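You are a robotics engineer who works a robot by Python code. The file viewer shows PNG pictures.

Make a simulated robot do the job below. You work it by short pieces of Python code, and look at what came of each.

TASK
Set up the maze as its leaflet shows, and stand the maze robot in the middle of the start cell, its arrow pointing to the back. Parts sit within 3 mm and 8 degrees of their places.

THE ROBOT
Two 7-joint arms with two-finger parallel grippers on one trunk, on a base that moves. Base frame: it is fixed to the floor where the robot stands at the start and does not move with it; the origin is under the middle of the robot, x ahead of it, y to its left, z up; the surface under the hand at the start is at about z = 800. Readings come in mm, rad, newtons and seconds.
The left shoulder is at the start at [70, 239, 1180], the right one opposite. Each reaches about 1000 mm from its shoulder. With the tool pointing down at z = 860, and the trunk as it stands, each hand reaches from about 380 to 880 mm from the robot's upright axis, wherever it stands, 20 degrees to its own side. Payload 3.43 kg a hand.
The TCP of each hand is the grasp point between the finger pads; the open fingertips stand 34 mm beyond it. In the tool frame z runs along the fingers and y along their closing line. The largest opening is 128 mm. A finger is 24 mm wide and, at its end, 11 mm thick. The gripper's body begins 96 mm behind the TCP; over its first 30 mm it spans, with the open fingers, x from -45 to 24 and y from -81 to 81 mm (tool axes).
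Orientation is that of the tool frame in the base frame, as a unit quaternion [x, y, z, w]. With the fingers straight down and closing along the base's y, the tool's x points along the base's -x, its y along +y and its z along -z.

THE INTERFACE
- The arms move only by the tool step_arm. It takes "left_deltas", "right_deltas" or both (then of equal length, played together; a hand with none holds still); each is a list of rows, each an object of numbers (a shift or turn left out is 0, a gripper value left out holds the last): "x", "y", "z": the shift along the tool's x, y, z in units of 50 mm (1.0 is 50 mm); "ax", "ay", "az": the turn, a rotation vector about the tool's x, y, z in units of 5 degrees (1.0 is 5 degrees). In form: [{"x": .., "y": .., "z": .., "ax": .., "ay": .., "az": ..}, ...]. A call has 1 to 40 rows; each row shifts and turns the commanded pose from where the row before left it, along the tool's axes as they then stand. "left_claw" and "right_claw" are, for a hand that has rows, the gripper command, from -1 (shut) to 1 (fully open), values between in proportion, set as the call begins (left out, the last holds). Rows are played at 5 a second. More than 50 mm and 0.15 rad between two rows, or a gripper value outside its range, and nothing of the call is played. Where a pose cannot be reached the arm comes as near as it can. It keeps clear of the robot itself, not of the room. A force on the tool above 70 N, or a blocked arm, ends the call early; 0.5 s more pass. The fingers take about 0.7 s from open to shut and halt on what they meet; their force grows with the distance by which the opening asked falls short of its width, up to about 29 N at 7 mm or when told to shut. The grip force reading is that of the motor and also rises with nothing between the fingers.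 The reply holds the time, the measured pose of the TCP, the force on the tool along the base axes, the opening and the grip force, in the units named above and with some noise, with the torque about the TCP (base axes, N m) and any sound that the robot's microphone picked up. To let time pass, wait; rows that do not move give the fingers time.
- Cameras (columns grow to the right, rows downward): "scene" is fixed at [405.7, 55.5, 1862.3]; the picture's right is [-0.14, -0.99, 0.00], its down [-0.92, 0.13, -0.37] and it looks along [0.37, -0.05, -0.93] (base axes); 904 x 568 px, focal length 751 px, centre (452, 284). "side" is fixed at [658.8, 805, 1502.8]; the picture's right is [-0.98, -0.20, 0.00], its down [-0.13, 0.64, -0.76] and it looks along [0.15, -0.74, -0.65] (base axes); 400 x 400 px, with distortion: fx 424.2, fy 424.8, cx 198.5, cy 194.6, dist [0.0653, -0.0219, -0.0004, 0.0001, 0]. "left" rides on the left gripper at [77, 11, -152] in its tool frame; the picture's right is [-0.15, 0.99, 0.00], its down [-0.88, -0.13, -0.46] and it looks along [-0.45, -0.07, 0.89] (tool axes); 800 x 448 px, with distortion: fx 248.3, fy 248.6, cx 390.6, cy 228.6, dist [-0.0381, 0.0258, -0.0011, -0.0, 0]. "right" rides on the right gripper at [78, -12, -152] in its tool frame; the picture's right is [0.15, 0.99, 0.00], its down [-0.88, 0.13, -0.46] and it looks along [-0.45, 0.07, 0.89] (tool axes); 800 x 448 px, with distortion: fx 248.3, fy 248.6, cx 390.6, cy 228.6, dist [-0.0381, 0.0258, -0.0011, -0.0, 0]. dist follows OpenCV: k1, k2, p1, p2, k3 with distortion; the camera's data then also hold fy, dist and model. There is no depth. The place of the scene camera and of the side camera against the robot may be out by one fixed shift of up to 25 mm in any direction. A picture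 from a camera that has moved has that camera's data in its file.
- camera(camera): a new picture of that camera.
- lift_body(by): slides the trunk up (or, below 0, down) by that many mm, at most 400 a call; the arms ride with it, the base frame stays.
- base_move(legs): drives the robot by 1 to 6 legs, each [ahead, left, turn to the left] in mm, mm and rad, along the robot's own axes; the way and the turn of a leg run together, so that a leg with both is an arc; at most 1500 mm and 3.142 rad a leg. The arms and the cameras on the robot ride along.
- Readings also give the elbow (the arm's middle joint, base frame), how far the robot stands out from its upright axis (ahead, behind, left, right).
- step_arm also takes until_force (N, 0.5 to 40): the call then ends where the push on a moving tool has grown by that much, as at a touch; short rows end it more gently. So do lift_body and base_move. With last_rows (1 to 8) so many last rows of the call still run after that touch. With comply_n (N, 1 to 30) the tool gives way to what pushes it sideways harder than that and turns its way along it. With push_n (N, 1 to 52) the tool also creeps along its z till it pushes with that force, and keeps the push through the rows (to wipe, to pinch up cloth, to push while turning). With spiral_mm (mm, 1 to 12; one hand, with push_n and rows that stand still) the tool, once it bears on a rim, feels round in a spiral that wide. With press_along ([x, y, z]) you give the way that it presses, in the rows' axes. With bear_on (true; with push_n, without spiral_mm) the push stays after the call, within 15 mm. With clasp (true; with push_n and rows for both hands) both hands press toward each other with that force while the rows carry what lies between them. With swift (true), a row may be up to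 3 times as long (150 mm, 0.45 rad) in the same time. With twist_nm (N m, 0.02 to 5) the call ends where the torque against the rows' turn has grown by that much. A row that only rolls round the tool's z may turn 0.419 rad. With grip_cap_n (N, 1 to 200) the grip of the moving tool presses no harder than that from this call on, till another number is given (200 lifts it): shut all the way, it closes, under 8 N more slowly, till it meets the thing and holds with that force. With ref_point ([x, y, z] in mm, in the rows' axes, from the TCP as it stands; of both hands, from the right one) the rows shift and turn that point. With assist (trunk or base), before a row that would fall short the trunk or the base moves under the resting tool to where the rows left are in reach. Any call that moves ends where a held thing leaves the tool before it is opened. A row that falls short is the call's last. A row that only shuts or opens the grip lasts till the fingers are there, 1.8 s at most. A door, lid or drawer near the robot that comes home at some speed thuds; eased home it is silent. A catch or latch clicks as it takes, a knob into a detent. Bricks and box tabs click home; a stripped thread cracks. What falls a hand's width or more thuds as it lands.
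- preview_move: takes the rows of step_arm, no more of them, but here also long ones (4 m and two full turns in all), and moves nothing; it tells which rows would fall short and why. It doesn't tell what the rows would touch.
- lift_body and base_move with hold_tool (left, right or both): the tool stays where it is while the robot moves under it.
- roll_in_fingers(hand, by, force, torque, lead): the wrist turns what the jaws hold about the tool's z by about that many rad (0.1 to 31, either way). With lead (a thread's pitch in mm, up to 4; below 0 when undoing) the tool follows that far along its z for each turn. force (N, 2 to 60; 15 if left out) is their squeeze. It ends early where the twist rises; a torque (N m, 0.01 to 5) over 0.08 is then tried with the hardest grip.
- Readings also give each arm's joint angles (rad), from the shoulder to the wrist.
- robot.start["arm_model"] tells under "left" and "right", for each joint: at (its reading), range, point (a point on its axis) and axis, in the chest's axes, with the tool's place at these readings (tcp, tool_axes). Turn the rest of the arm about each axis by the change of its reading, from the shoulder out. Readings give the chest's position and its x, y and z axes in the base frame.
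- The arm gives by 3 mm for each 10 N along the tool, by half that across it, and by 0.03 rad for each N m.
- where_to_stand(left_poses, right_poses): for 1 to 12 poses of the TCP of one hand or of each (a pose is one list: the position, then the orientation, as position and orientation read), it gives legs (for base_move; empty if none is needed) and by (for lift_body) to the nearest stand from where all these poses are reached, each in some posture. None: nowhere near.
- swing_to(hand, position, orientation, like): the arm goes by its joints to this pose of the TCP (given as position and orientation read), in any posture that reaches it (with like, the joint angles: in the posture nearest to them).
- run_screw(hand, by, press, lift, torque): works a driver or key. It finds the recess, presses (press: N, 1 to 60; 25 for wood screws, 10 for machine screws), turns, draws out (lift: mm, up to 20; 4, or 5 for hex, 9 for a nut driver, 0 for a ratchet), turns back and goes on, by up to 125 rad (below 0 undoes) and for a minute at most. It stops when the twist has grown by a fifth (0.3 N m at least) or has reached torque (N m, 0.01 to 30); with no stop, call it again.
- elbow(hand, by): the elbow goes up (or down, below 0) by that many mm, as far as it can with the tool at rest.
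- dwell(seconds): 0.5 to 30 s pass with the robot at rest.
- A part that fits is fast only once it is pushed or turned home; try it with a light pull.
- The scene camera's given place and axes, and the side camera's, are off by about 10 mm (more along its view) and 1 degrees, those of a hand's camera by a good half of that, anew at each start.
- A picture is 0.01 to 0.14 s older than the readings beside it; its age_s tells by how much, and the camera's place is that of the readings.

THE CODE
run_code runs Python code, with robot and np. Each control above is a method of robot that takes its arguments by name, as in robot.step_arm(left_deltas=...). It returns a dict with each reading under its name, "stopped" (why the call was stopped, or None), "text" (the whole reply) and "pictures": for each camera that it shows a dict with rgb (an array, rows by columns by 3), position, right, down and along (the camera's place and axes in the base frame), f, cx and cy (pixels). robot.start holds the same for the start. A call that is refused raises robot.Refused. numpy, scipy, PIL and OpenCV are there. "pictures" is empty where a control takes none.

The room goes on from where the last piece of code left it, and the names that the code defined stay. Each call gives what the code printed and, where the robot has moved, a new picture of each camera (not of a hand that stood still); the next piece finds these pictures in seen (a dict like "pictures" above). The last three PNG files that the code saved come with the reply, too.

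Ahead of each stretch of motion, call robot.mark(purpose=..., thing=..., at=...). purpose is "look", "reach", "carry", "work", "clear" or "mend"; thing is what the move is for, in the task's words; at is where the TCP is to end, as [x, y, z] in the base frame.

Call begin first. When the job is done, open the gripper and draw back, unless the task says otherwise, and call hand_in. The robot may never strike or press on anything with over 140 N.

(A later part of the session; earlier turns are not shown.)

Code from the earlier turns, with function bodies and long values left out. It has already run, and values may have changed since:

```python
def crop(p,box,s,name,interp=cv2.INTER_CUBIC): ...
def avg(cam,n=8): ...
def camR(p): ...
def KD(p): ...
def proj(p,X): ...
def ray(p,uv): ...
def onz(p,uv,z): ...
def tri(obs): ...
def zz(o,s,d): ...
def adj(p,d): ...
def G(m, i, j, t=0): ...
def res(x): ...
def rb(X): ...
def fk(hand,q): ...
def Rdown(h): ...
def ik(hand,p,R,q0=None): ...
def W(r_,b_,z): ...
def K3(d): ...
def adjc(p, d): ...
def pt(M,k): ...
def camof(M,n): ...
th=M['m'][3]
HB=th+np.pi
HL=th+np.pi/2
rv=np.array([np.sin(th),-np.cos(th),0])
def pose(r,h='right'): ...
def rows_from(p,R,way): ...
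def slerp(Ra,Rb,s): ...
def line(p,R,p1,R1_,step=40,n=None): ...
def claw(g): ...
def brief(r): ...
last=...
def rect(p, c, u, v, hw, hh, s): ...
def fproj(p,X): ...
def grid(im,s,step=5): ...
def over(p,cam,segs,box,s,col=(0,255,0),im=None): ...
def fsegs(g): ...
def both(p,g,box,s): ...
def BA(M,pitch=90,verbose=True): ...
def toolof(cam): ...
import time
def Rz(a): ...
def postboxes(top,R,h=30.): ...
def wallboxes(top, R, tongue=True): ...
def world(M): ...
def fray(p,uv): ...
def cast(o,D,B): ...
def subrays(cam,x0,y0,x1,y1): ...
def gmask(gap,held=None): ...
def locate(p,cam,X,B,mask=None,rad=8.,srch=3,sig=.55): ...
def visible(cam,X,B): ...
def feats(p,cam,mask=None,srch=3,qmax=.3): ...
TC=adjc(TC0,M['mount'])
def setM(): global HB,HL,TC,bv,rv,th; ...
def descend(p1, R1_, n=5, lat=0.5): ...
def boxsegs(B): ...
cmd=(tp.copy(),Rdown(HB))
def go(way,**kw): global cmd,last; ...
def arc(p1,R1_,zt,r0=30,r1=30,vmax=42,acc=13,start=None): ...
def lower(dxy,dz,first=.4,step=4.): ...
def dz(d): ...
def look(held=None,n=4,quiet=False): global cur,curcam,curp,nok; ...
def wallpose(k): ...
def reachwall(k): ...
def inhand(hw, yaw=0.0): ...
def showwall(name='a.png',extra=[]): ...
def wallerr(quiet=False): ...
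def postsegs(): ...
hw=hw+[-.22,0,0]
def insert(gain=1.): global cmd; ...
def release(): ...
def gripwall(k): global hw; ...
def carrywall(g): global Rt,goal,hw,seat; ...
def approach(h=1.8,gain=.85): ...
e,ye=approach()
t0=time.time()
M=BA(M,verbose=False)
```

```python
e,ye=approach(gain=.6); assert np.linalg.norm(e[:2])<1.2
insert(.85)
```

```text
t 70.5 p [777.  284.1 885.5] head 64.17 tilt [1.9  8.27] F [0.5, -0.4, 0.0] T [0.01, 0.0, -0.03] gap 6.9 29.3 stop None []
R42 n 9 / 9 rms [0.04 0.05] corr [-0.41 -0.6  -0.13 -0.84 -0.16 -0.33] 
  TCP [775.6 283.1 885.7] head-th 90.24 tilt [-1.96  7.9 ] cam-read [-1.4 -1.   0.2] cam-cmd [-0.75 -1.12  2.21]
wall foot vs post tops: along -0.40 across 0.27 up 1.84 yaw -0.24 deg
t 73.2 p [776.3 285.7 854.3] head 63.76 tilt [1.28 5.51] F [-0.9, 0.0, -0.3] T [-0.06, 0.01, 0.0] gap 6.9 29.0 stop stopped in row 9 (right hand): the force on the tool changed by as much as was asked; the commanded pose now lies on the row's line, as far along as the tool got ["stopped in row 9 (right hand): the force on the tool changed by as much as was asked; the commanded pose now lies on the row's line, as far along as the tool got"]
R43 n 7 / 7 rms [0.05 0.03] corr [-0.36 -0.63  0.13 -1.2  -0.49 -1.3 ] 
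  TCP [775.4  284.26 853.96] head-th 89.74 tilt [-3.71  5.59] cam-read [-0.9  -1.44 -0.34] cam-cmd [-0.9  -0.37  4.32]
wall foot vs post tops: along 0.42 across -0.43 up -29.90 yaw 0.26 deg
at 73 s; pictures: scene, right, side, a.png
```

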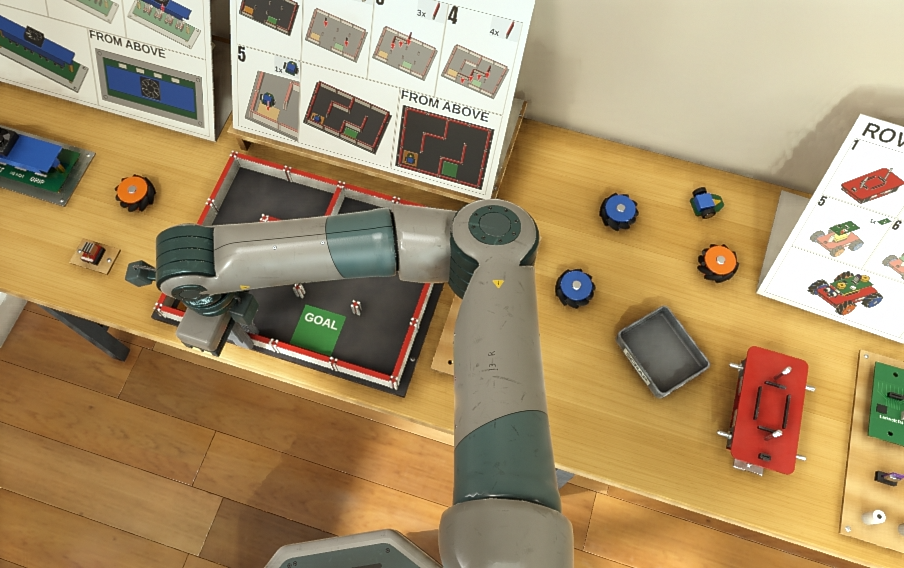

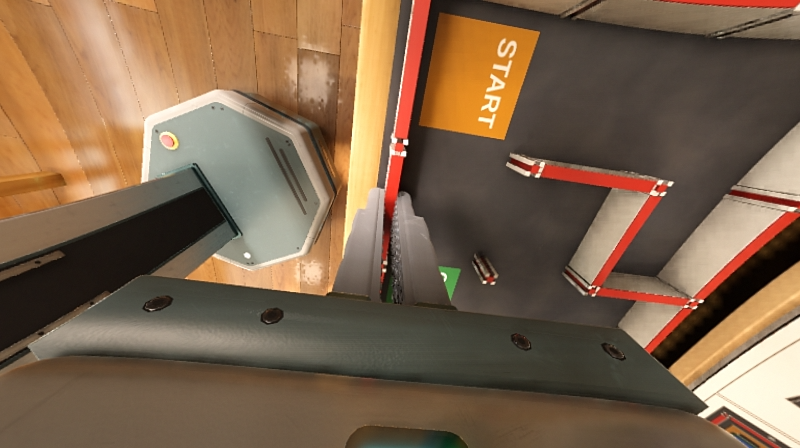

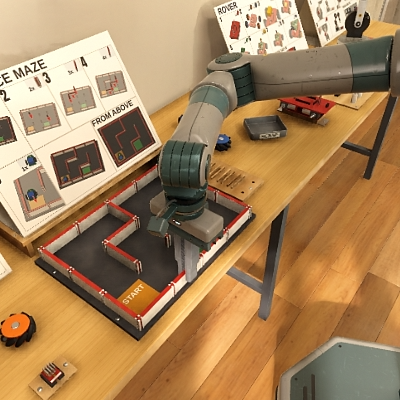

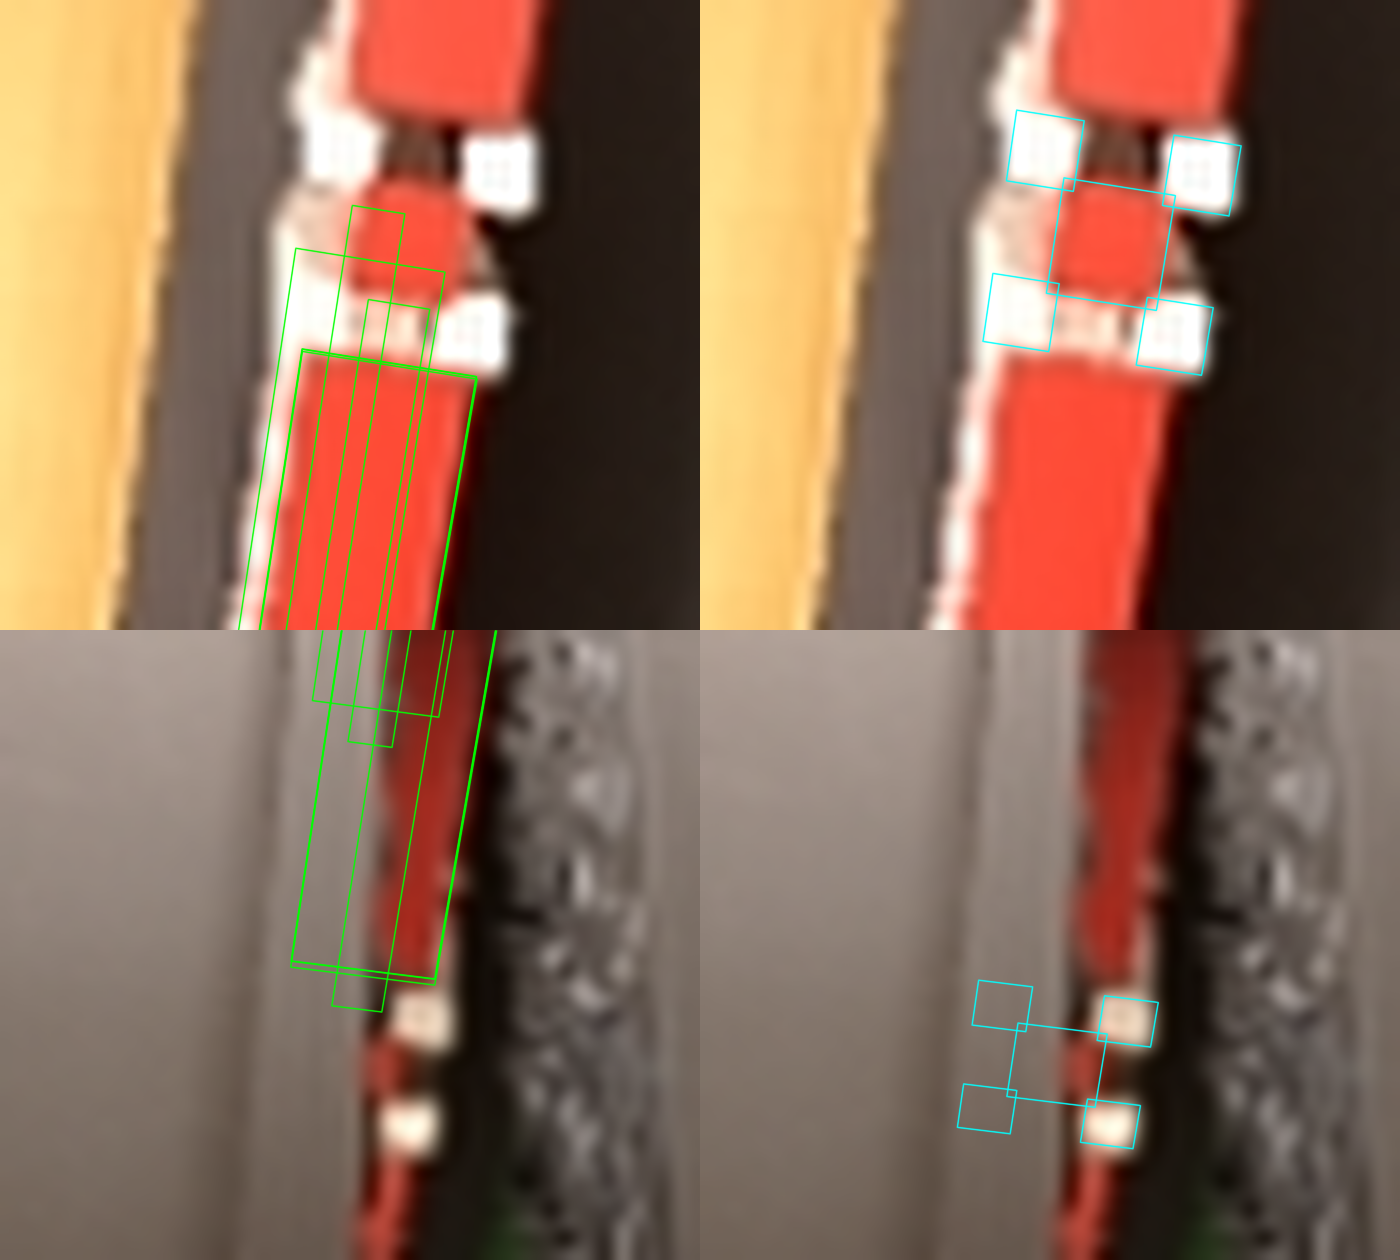

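```python
def fixcmd():
    global cmd
    if last['stopped']: cmd=(np.r_[cmd[0][:2],cur[0][2]-1.],cmd[1])
fixcmd(); release(); print(cur[0]-cmd[0]); reachwall(4); gripwall(4); carrywall((2,.5))
```

```text
t 73.9 p [776.7 285.8 854.4] head 63.76 tilt [1.28 5.51] F [0.2, -0.2, 0.8] T [0.04, 0.01, -0.02] gap 19.7 0.2 stop None []
[-0.51 -0.21  1.26]
t 77.5 p [833.7 -92.9 852.4] head 64.17 tilt [0.83 9.97] F [-0.2, 0.9, 0.1] T [0.0, 0.01, -0.02] gap 19.7 0.1 stop None []
R45 n 6 / 6 rms [0.14 0.06] corr [ 0.02 -1.34  0.29  1.89 -2.27 -1.95] 
  TCP [833.98 -93.49 852.29] head-th 90.34 tilt [-3.33 11.44] cam-read [ 0.28 -0.59 -0.11] cam-cmd [ 1.56  0.05 -2.1 ]
wall in tool [-0.85 -1.27 14.41]
t 78.0 p [833.3 -92.6 854.2] head 64.17 tilt [-0.86  8.91] F [-0.1, 0.4, -0.1] T [-0.01, 0.02, 0.0] gap 6.7 28.8 stop None []
R46 n 4 / 4 rms [0.04 0.07] corr [ 0.16 -0.54 -0.55 -0.31  0.65  0.89] 
  TCP [833.66 -92.67 852.41] head-th 90.29 tilt [-3.9   9.79] cam-read [ 0.36 -0.07 -1.79] cam-cmd [ 1.23  0.87 -1.98]
wall in tool [-0.85 -1.27 14.41] [-1.42 -0.62 14.51]
t 81.7 p [794.8 225.8 888.1] head 153.98 tilt [5.25 4.95] F [0.5, -0.3, -0.8] T [-0.02, -0.02, 0.02] gap 6.7 28.9 stop None []
R47 n 14 / 14 rms [0.13 0.05] corr [ 0.16  0.35 -0.07 -0.17  0.08 -1.  ] 
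  TCP [793.98 224.66 887.31] head-th 180.05 tilt [3.62 3.52] cam-read [-0.82 -1.14 -0.79] cam-cmd [-1.57 -0.47 -0.39]
ends [(array([ 0.31, -0.11,  0.  ]), np.float64(0.21)), (array([-1.93, -0.79,  0.  ]), np.float64(0.06))]
wall foot vs post tops: along 1.19 across -0.90 up 4.61 yaw -0.05 deg
at 82 s; pictures: scene, right, side, c.png, a.png
```

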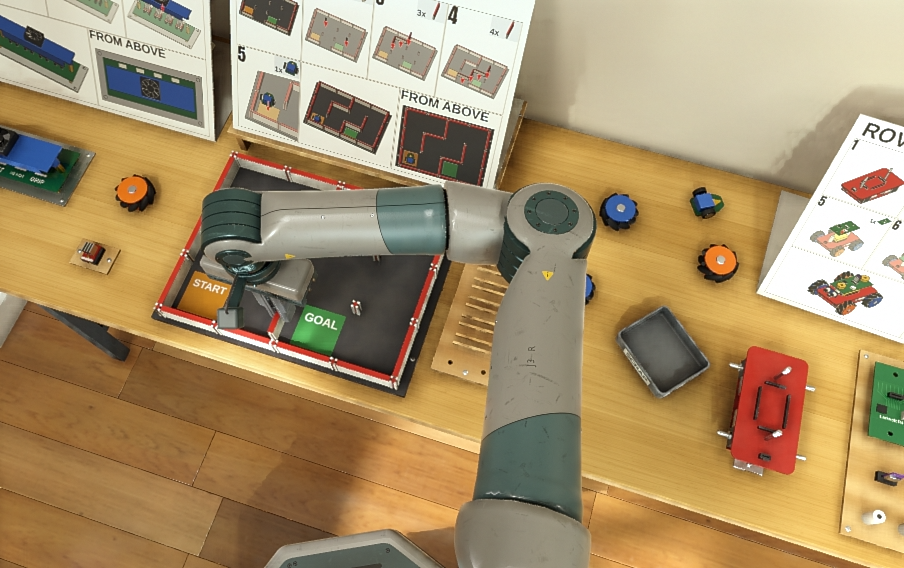

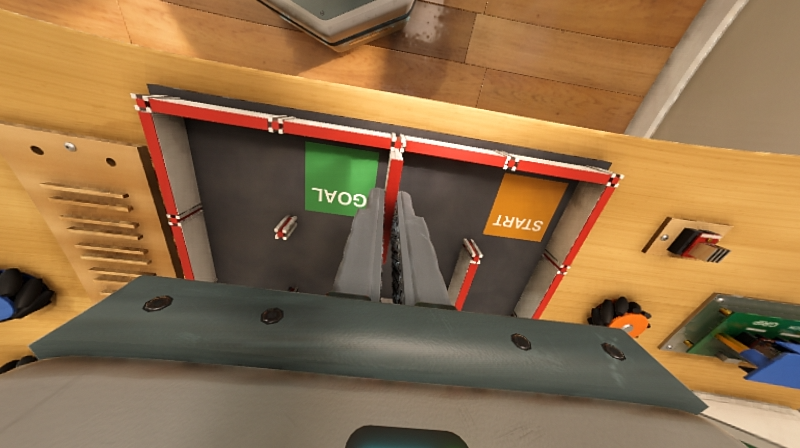

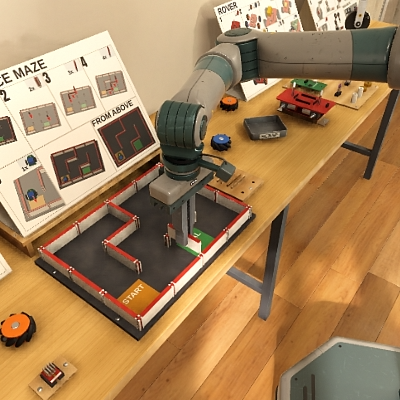

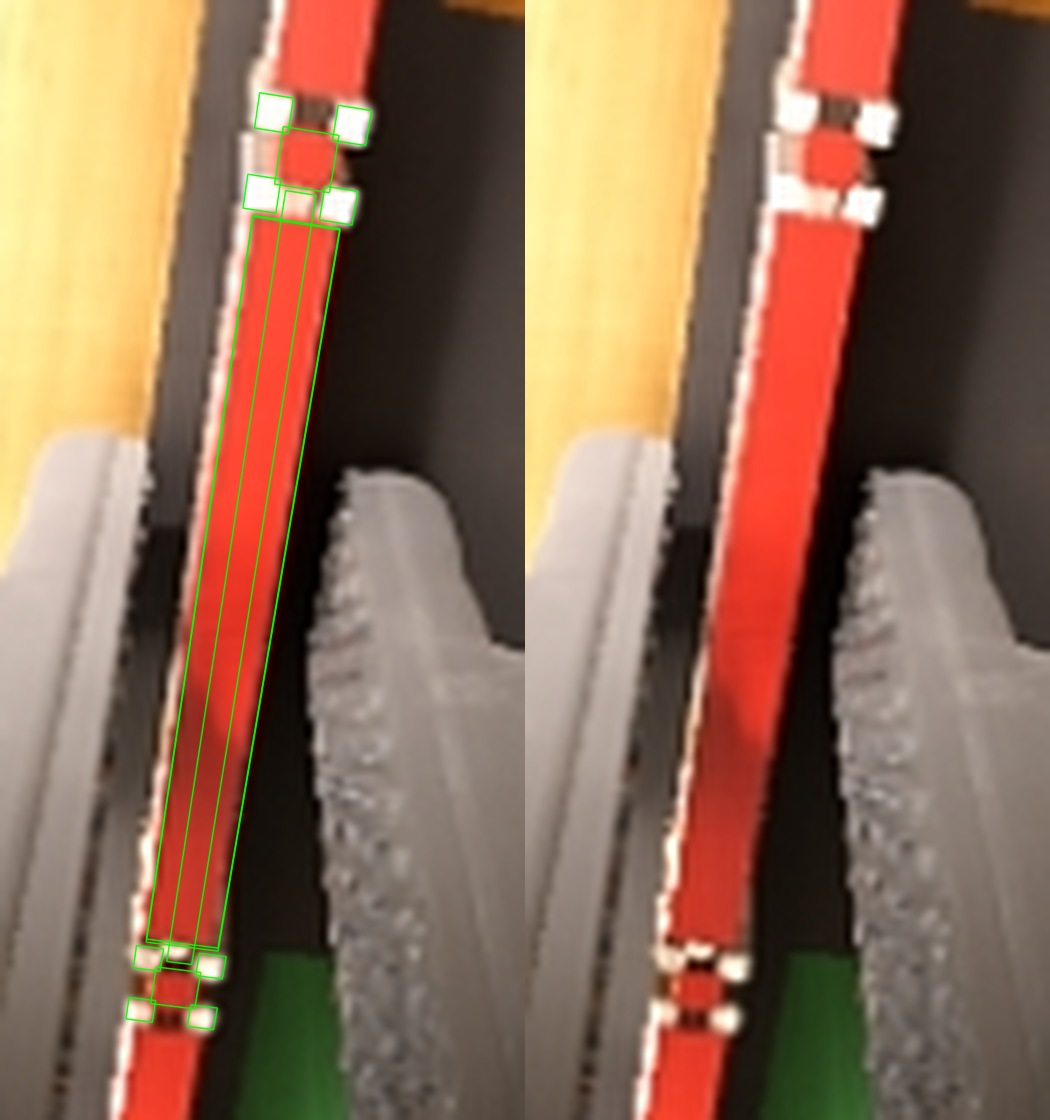

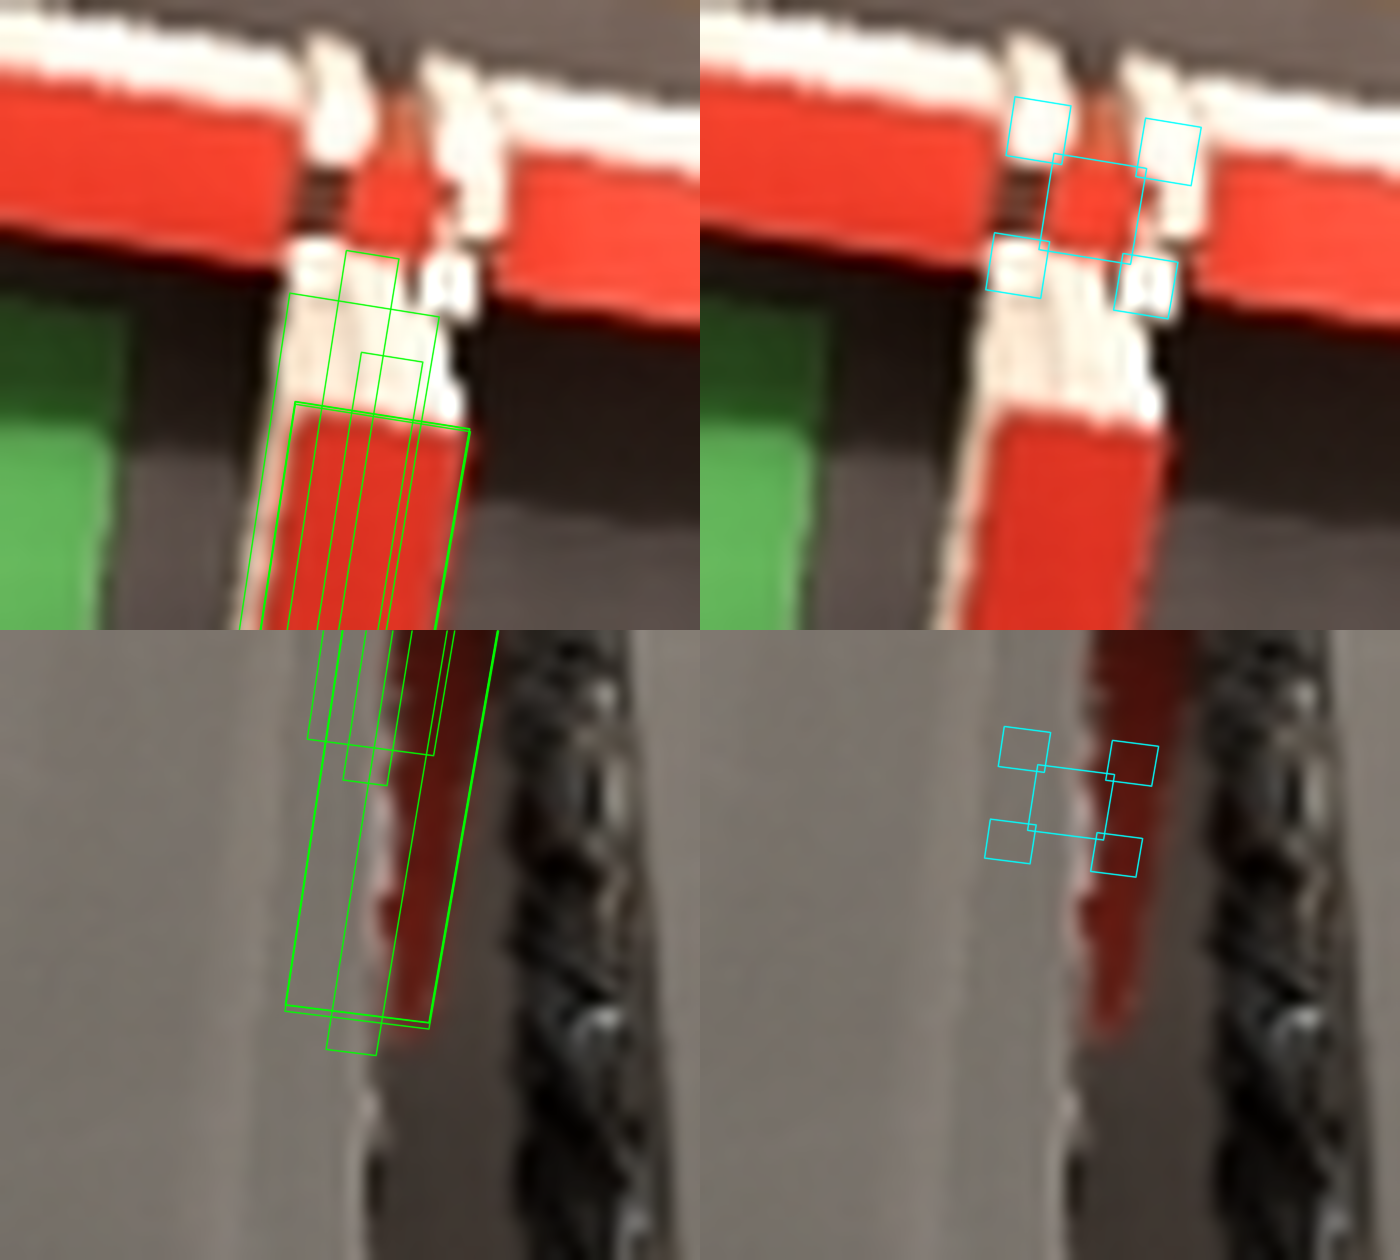

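```python
hw=hw+[-.35,0,0]
e,ye=approach(gain=.6); assert np.linalg.norm(e[:2])<1.2
insert(.8); fixcmd()
```

```text
t 82.5 p [796.1 225.6 885.8] head 153.98 tilt [5.25 4.95] F [-0.4, -1.3, -0.9] T [-0.01, 0.03, 0.0] gap 6.7 28.6 stop None []
R48 n 14 / 14 rms [0.11 0.06] corr [-0.37 -0.47 -0.26  1.6  -0.89  0.4 ] 
  TCP [795.6  225.54 884.97] head-th 180.03 tilt [2.63 2.56] cam-read [-0.5  -0.06 -0.83] cam-cmd [-0.63  0.15  0.09]
wall foot vs post tops: along -0.21 across 0.55 up 2.28 yaw -0.03 deg
t 85.1 p [796.5 225.  852.4] head 153.98 tilt [5.25 4.95] F [0.7, 0.5, 0.0] T [0.02, 0.02, -0.03] gap 6.7 29.0 stop stopped in row 9 (right hand): the force on the tool changed by as much as was asked; the commanded pose now lies on the row's line, as far along as the tool got ["stopped in row 9 (right hand): the force on the tool changed by as much as was asked; the commanded pose now lies on the row's line, as far along as the tool got"]
R49 n 13 / 13 rms [0.11 0.09] corr [ 0.17 -0.56  0.   -0.74 -1.29 -0.84] 
  TCP [795.02 224.95 852.4 ] head-th 180.01 tilt [2.91 2.77] cam-read [-1.48 -0.05  0.  ] cam-cmd [-0.87 -0.12  1.79]
wall foot vs post tops: along 0.05 across -0.22 up -30.29 yaw -0.01 deg
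at 85 s; pictures: scene, right, side, a.png
```

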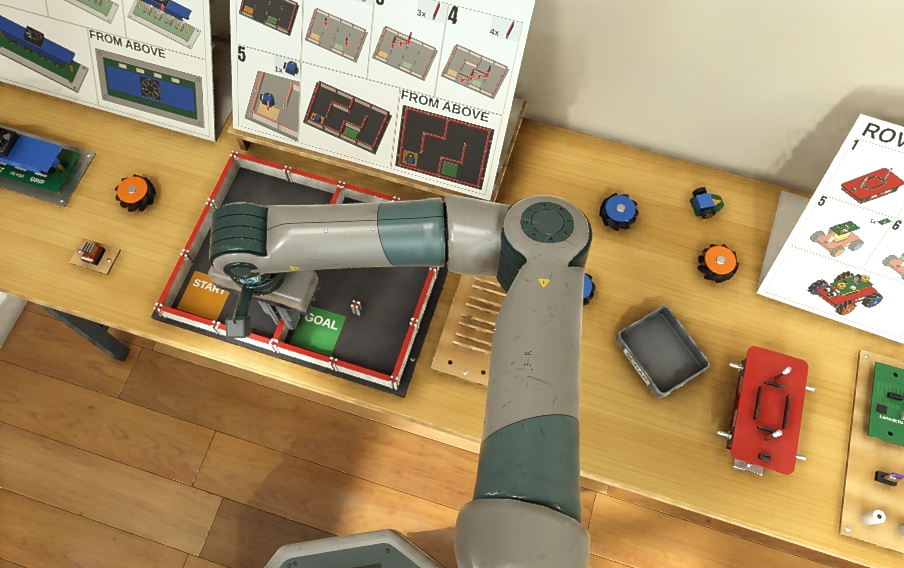

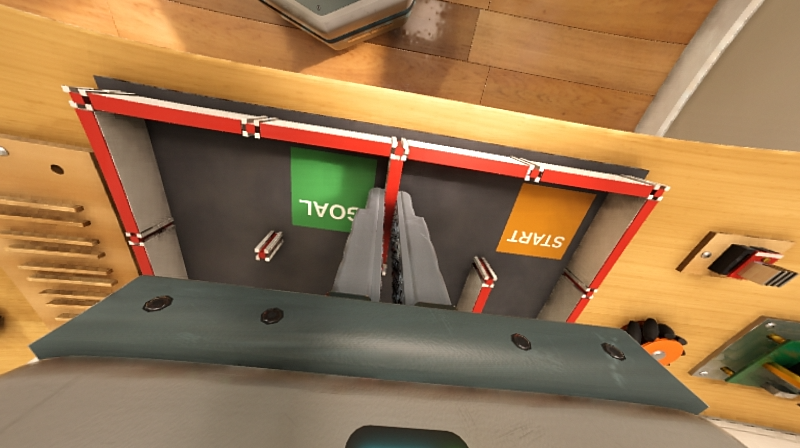

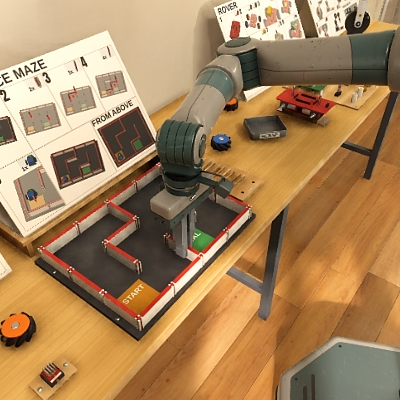

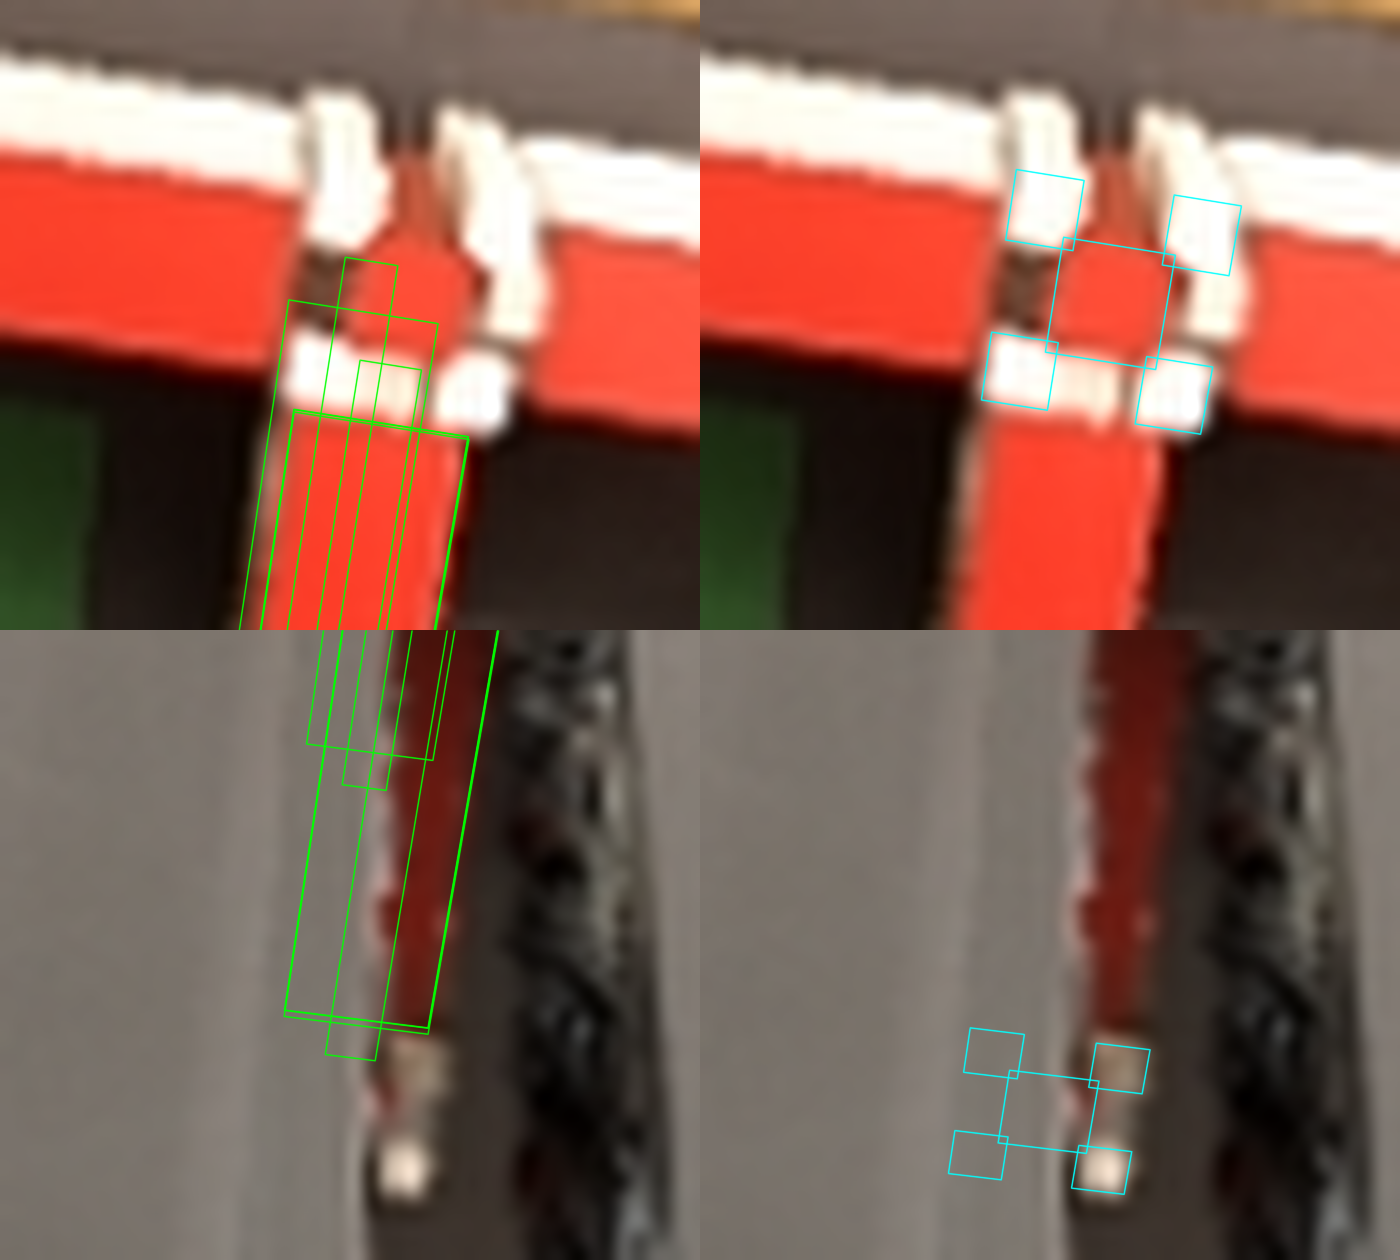

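```python
release(); print(cur[0]-cmd[0])
r_=locate(curp,curcam,G(M['m'],3,1,1),world(M),None,8,2); print('post 3,1 offset',onz(curcam,r_[0],G(M['m'],3,1,1)[2])[0]-G(M['m'],3,1,1),r_[1])
Sa=camof(M,'S'); Da=camof(M,'D')
BRc=tri([(Sa,(490,200)),(Da,(161.5,145))])[0]; BLc=tri([(Sa,(233,127.5)),(Da,(24,237))])[0]; Tc=tri([(Sa,(522.5,22.5)),(Da,(110.5,44))])[0]
print(rb(BRc),rb(BLc),rb(Tc),rb(wallpose(6)[0]))
up=Tc-BRc; up-=rv*(up@rv); up/=np.linalg.norm(up)
LP=np.array([BRc+rv*a+up*b for a in np.arange(-420,1,5.) for b in np.arange(0,305,5.)])
from scipy.spatial import cKDTree
LT=cKDTree(LP)
def bx(x0,x1,y0,y1,z0,z1): return np.array([(x,y,z) for x in np.linspace(x0,x1,7) for y in np.linspace(y0,y1,13) for z in np.linspace(z0,z1,5)])
BODY=np.vstack([bx(-45,24,-81,81,-126,-96),bx(-45,30,-81,81,-180,-126),bx(50,110,-42,18,-195,-135),bx(-18,18,-40,40,-96,0),bx(-13,13,-23,23,0,34),bx(-65,65,-65,65,-310,-180)])
def clear(way): return min(LT.query(p+BODY@R.T)[0].min() for p,R in way)
for k,g in [(5,(2.5,1)),(6,(3,1.5))]:
    tp=wallpose(k)[0]+[0,0,16.5]; st=cmd if k==5 else (G(M['m'],2.5,1,1)+[0,0,16],Rdown(HL))
    print(k,clear(arc(tp,Rdown(HL),902,22,22,start=st)),clear(arc(G(M['m'],*g,1)+[0,0,51],Rdown(HB if g[1]%1 else HL),912,26,22,start=(tp,Rdown(HL)))))
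```

```text
t 85.7 p [796.2 225.1 852.4] head 153.87 tilt [1.36 5.85] F [-0.3, 0.5, 0.3] T [0.02, 0.0, -0.02] gap 19.8 0.0 stop None []
[-1.14 -0.13  1.05]
post 3,1 offset [ 0.08 -0.1   0.  ] 0.22463897515432593
[[-321.  875.  855.]] [[-742.  875.  858.]] [[-330. 1008. 1092.]] [[-282.  851.  838.]]
5 26.629609660477904 27.115663971317392
6 15.494534629693 15.528515672634066
at 86 s; pictures: scene, right, side, c.png
```

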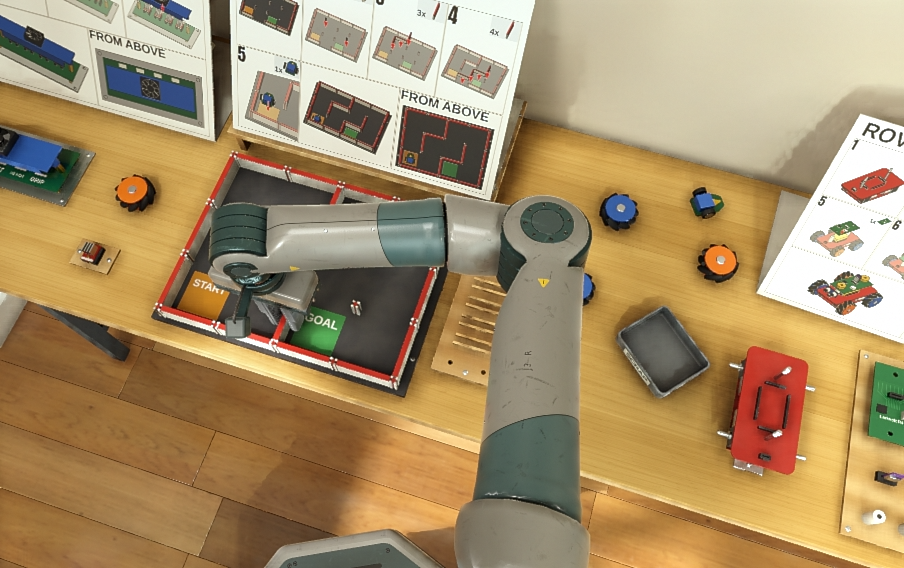

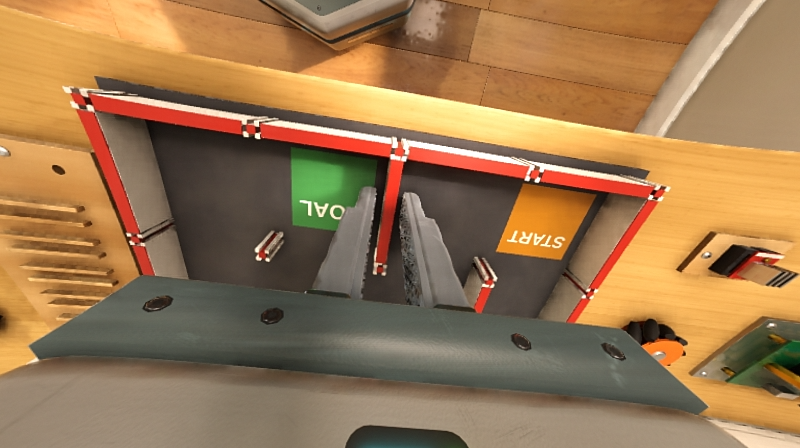

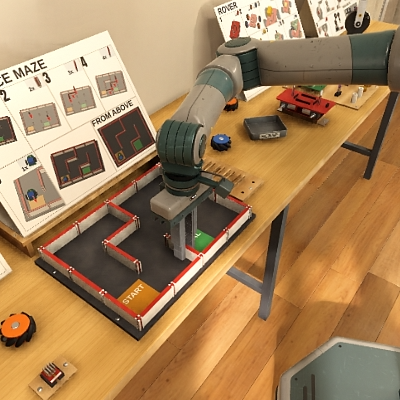

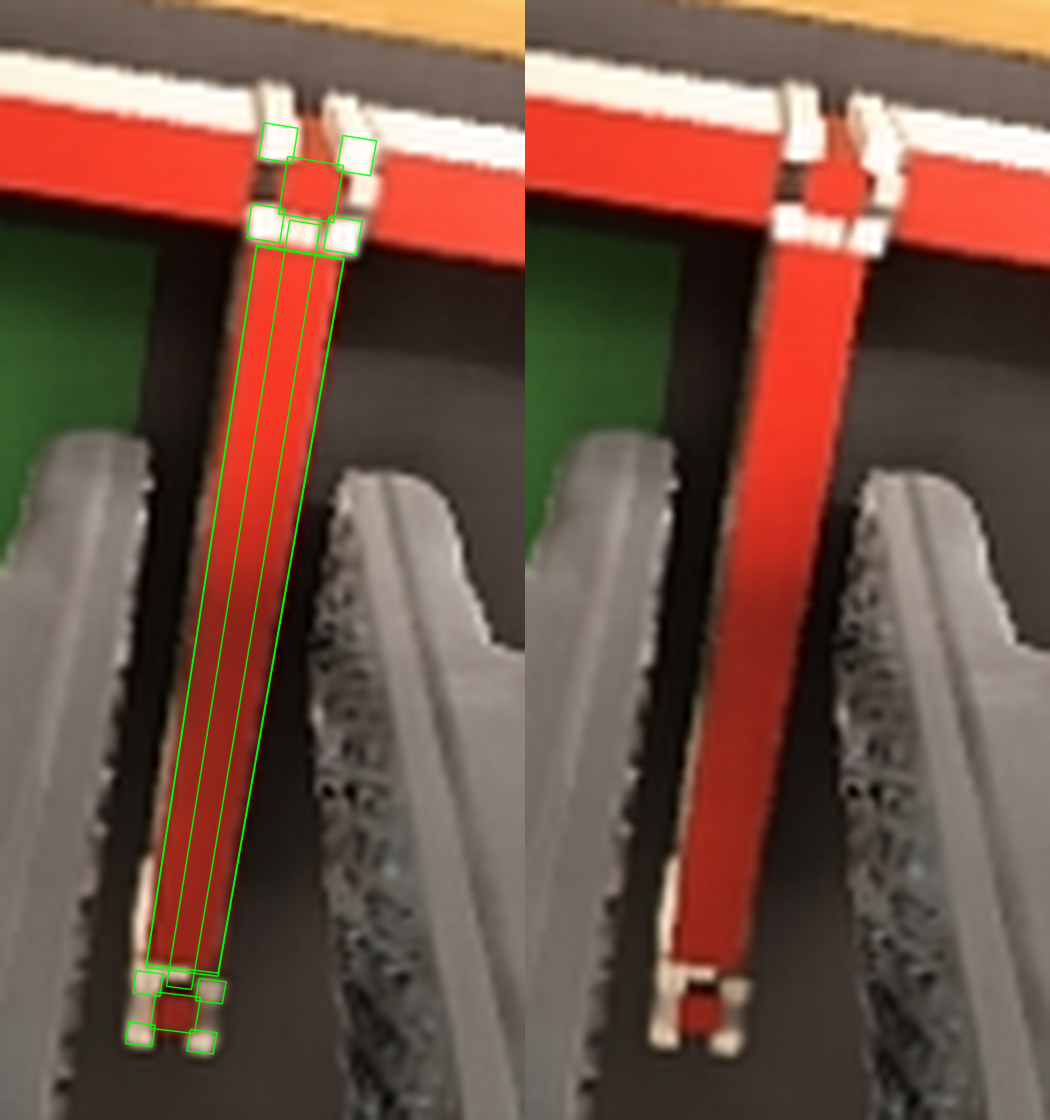

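```python
reachwall(5); gripwall(5); carrywall((2.5,1))
```

```text
t 89.5 p [ 861.5 -107.5  853.8] head 64.17 tilt [0.83 9.97] F [-0.6, 0.4, -0.1] T [-0.01, 0.01, -0.01] gap 19.8 0.1 stop None []
R51 n 5 / 5 rms [0.19 0.15] corr [-0.46 -1.17  0.29  0.98  0.81  0.41] 
  TCP [ 861.85 -108.03  853.76] head-th 90.29 tilt [ 0.34 11.63] cam-read [ 0.35 -0.53 -0.04] cam-cmd [ 1.67 -0.86 -0.63]
wall in tool [-0.12 -1.8  15.88]
t 90.1 p [ 861.7 -106.5  854.5] head 64.17 tilt [-3.62  9.54] F [-2.8, 0.6, 0.3] T [0.02, 0.08, -0.05] gap 6.7 28.7 stop None []
R52 n 3 / 3 rms [0.   0.02] corr [-0.43  0.12 -0.76  0.18 -0.16 -0.17] 
  TCP [ 861.03 -107.42  853.8 ] head-th 90.23 tilt [-2.74  9.4 ] cam-read [-0.67 -0.92 -0.7 ] cam-cmd [ 0.85 -0.25 -0.59]
wall in tool [-0.12 -1.8  15.88] [-0.26 -0.77 15.91]
t 93.1 p [816.4 164.7 889.6] head 64.17 tilt [-2.56  7.84] F [-0.4, -0.1, 0.0] T [-0.02, 0.02, 0.01] gap 6.7 29.1 stop None []
R53 n 9 / 10 rms [0.06 0.18] corr [ 0.08 -1.04  0.22 -1.29 -0.15  0.36] 
  TCP [816.74 164.26 888.9 ] head-th 90.32 tilt [-2.68  9.17] cam-read [ 0.34 -0.44 -0.7 ] cam-cmd [-0.53 -0.41 -0.23]
ends [(array([ 0.28, -0.1 ,  0.  ]), np.float64(0.1)), (array([-0.2 , -0.66,  0.  ]), np.float64(0.25))]
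wall foot vs post tops: along -0.25 across -0.59 up 4.77 yaw -0.32 deg
at 93 s; pictures: scene, right, side, a.png
```

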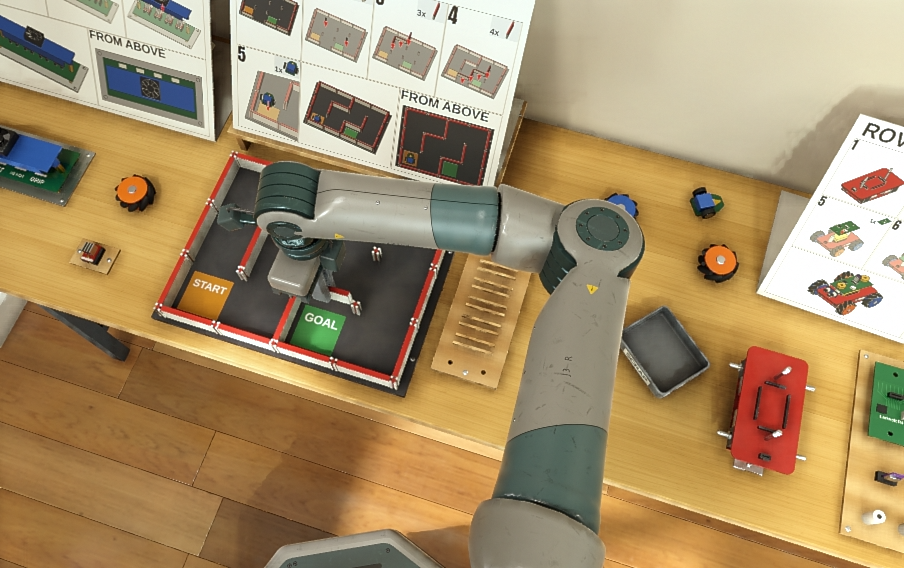

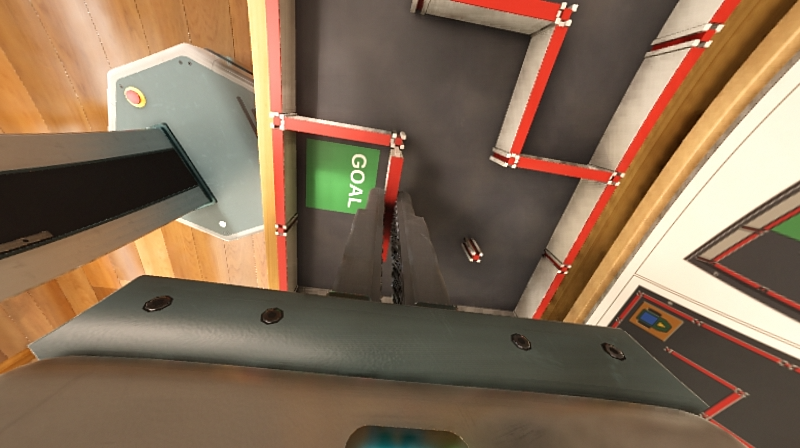

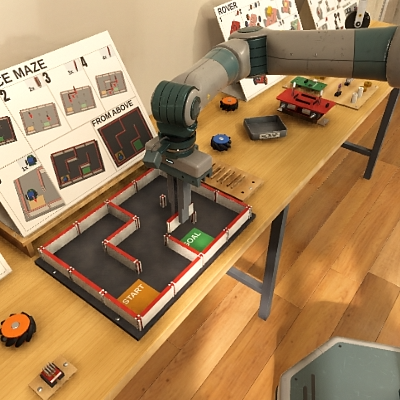

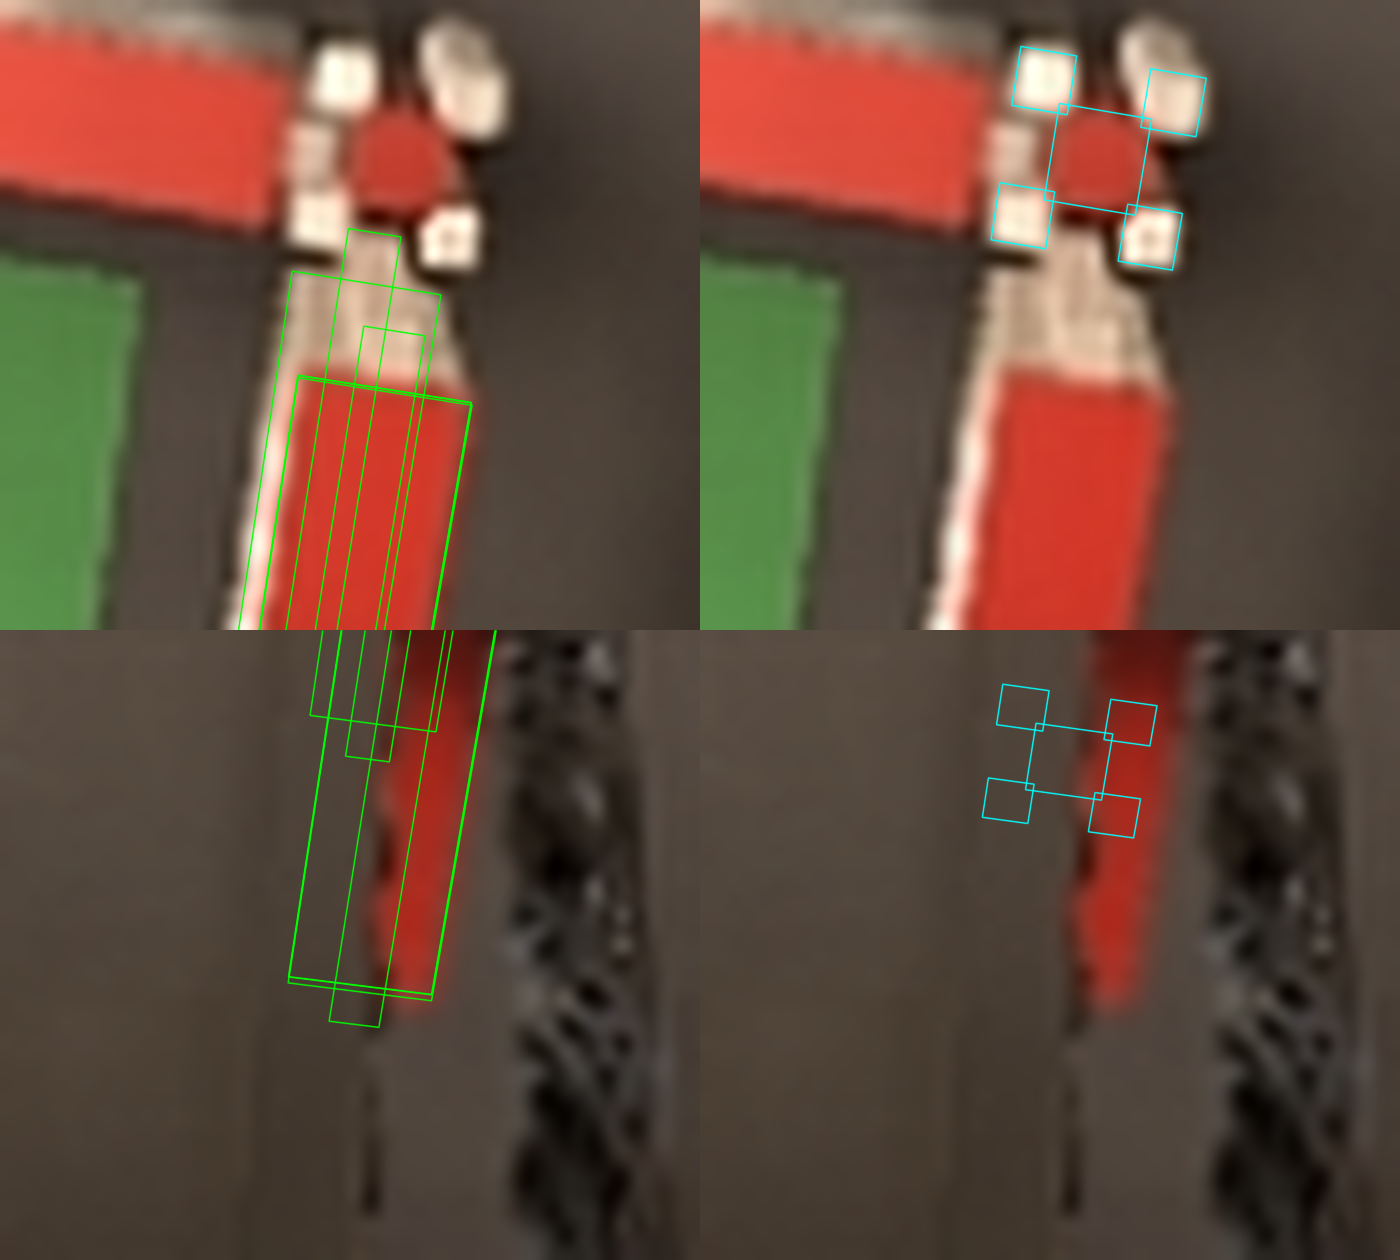

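```python
e,ye=approach(gain=.5); assert np.linalg.norm(e[:2])<1.2
insert(.75); fixcmd()
```

```text
t 93.9 p [815.9 163.7 887.5] head 63.75 tilt [-0.83  8.91] F [0.5, -0.2, -0.1] T [-0.01, 0.02, 0.0] gap 6.7 29.2 stop None []
R54 n 8 / 9 rms [0.05 0.17] corr [0.32 0.31 0.06 0.64 0.18 0.26] 
  TCP [816.7  164.2  886.84] head-th 89.79 tilt [-1.5   9.25] cam-read [ 0.8   0.5  -0.66] cam-cmd [-0.89 -0.45  0.68]
wall foot vs post tops: along -0.29 across -0.55 up 2.71 yaw 0.21 deg
t 96.1 p [819.2 163.9 854.4] head 63.75 tilt [0.87 9.96] F [1.3, 0.3, 2.7] T [0.08, -0.04, 0.01] gap 6.7 28.9 stop None []
R55 n 7 / 9 rms [0.1  0.11] corr [ 0.7  -0.99 -0.87 -0.21 -0.84  0.62] 
  TCP [817.49 163.71 853.39] head-th 89.88 tilt [-2.   10.85] cam-read [-1.71 -0.19 -1.01] cam-cmd [-0.56 -0.95  1.94]
wall foot vs post tops: along -0.33 across 0.32 up -30.74 yaw 0.12 deg
at 96 s; pictures: scene, right, side, a.png
```

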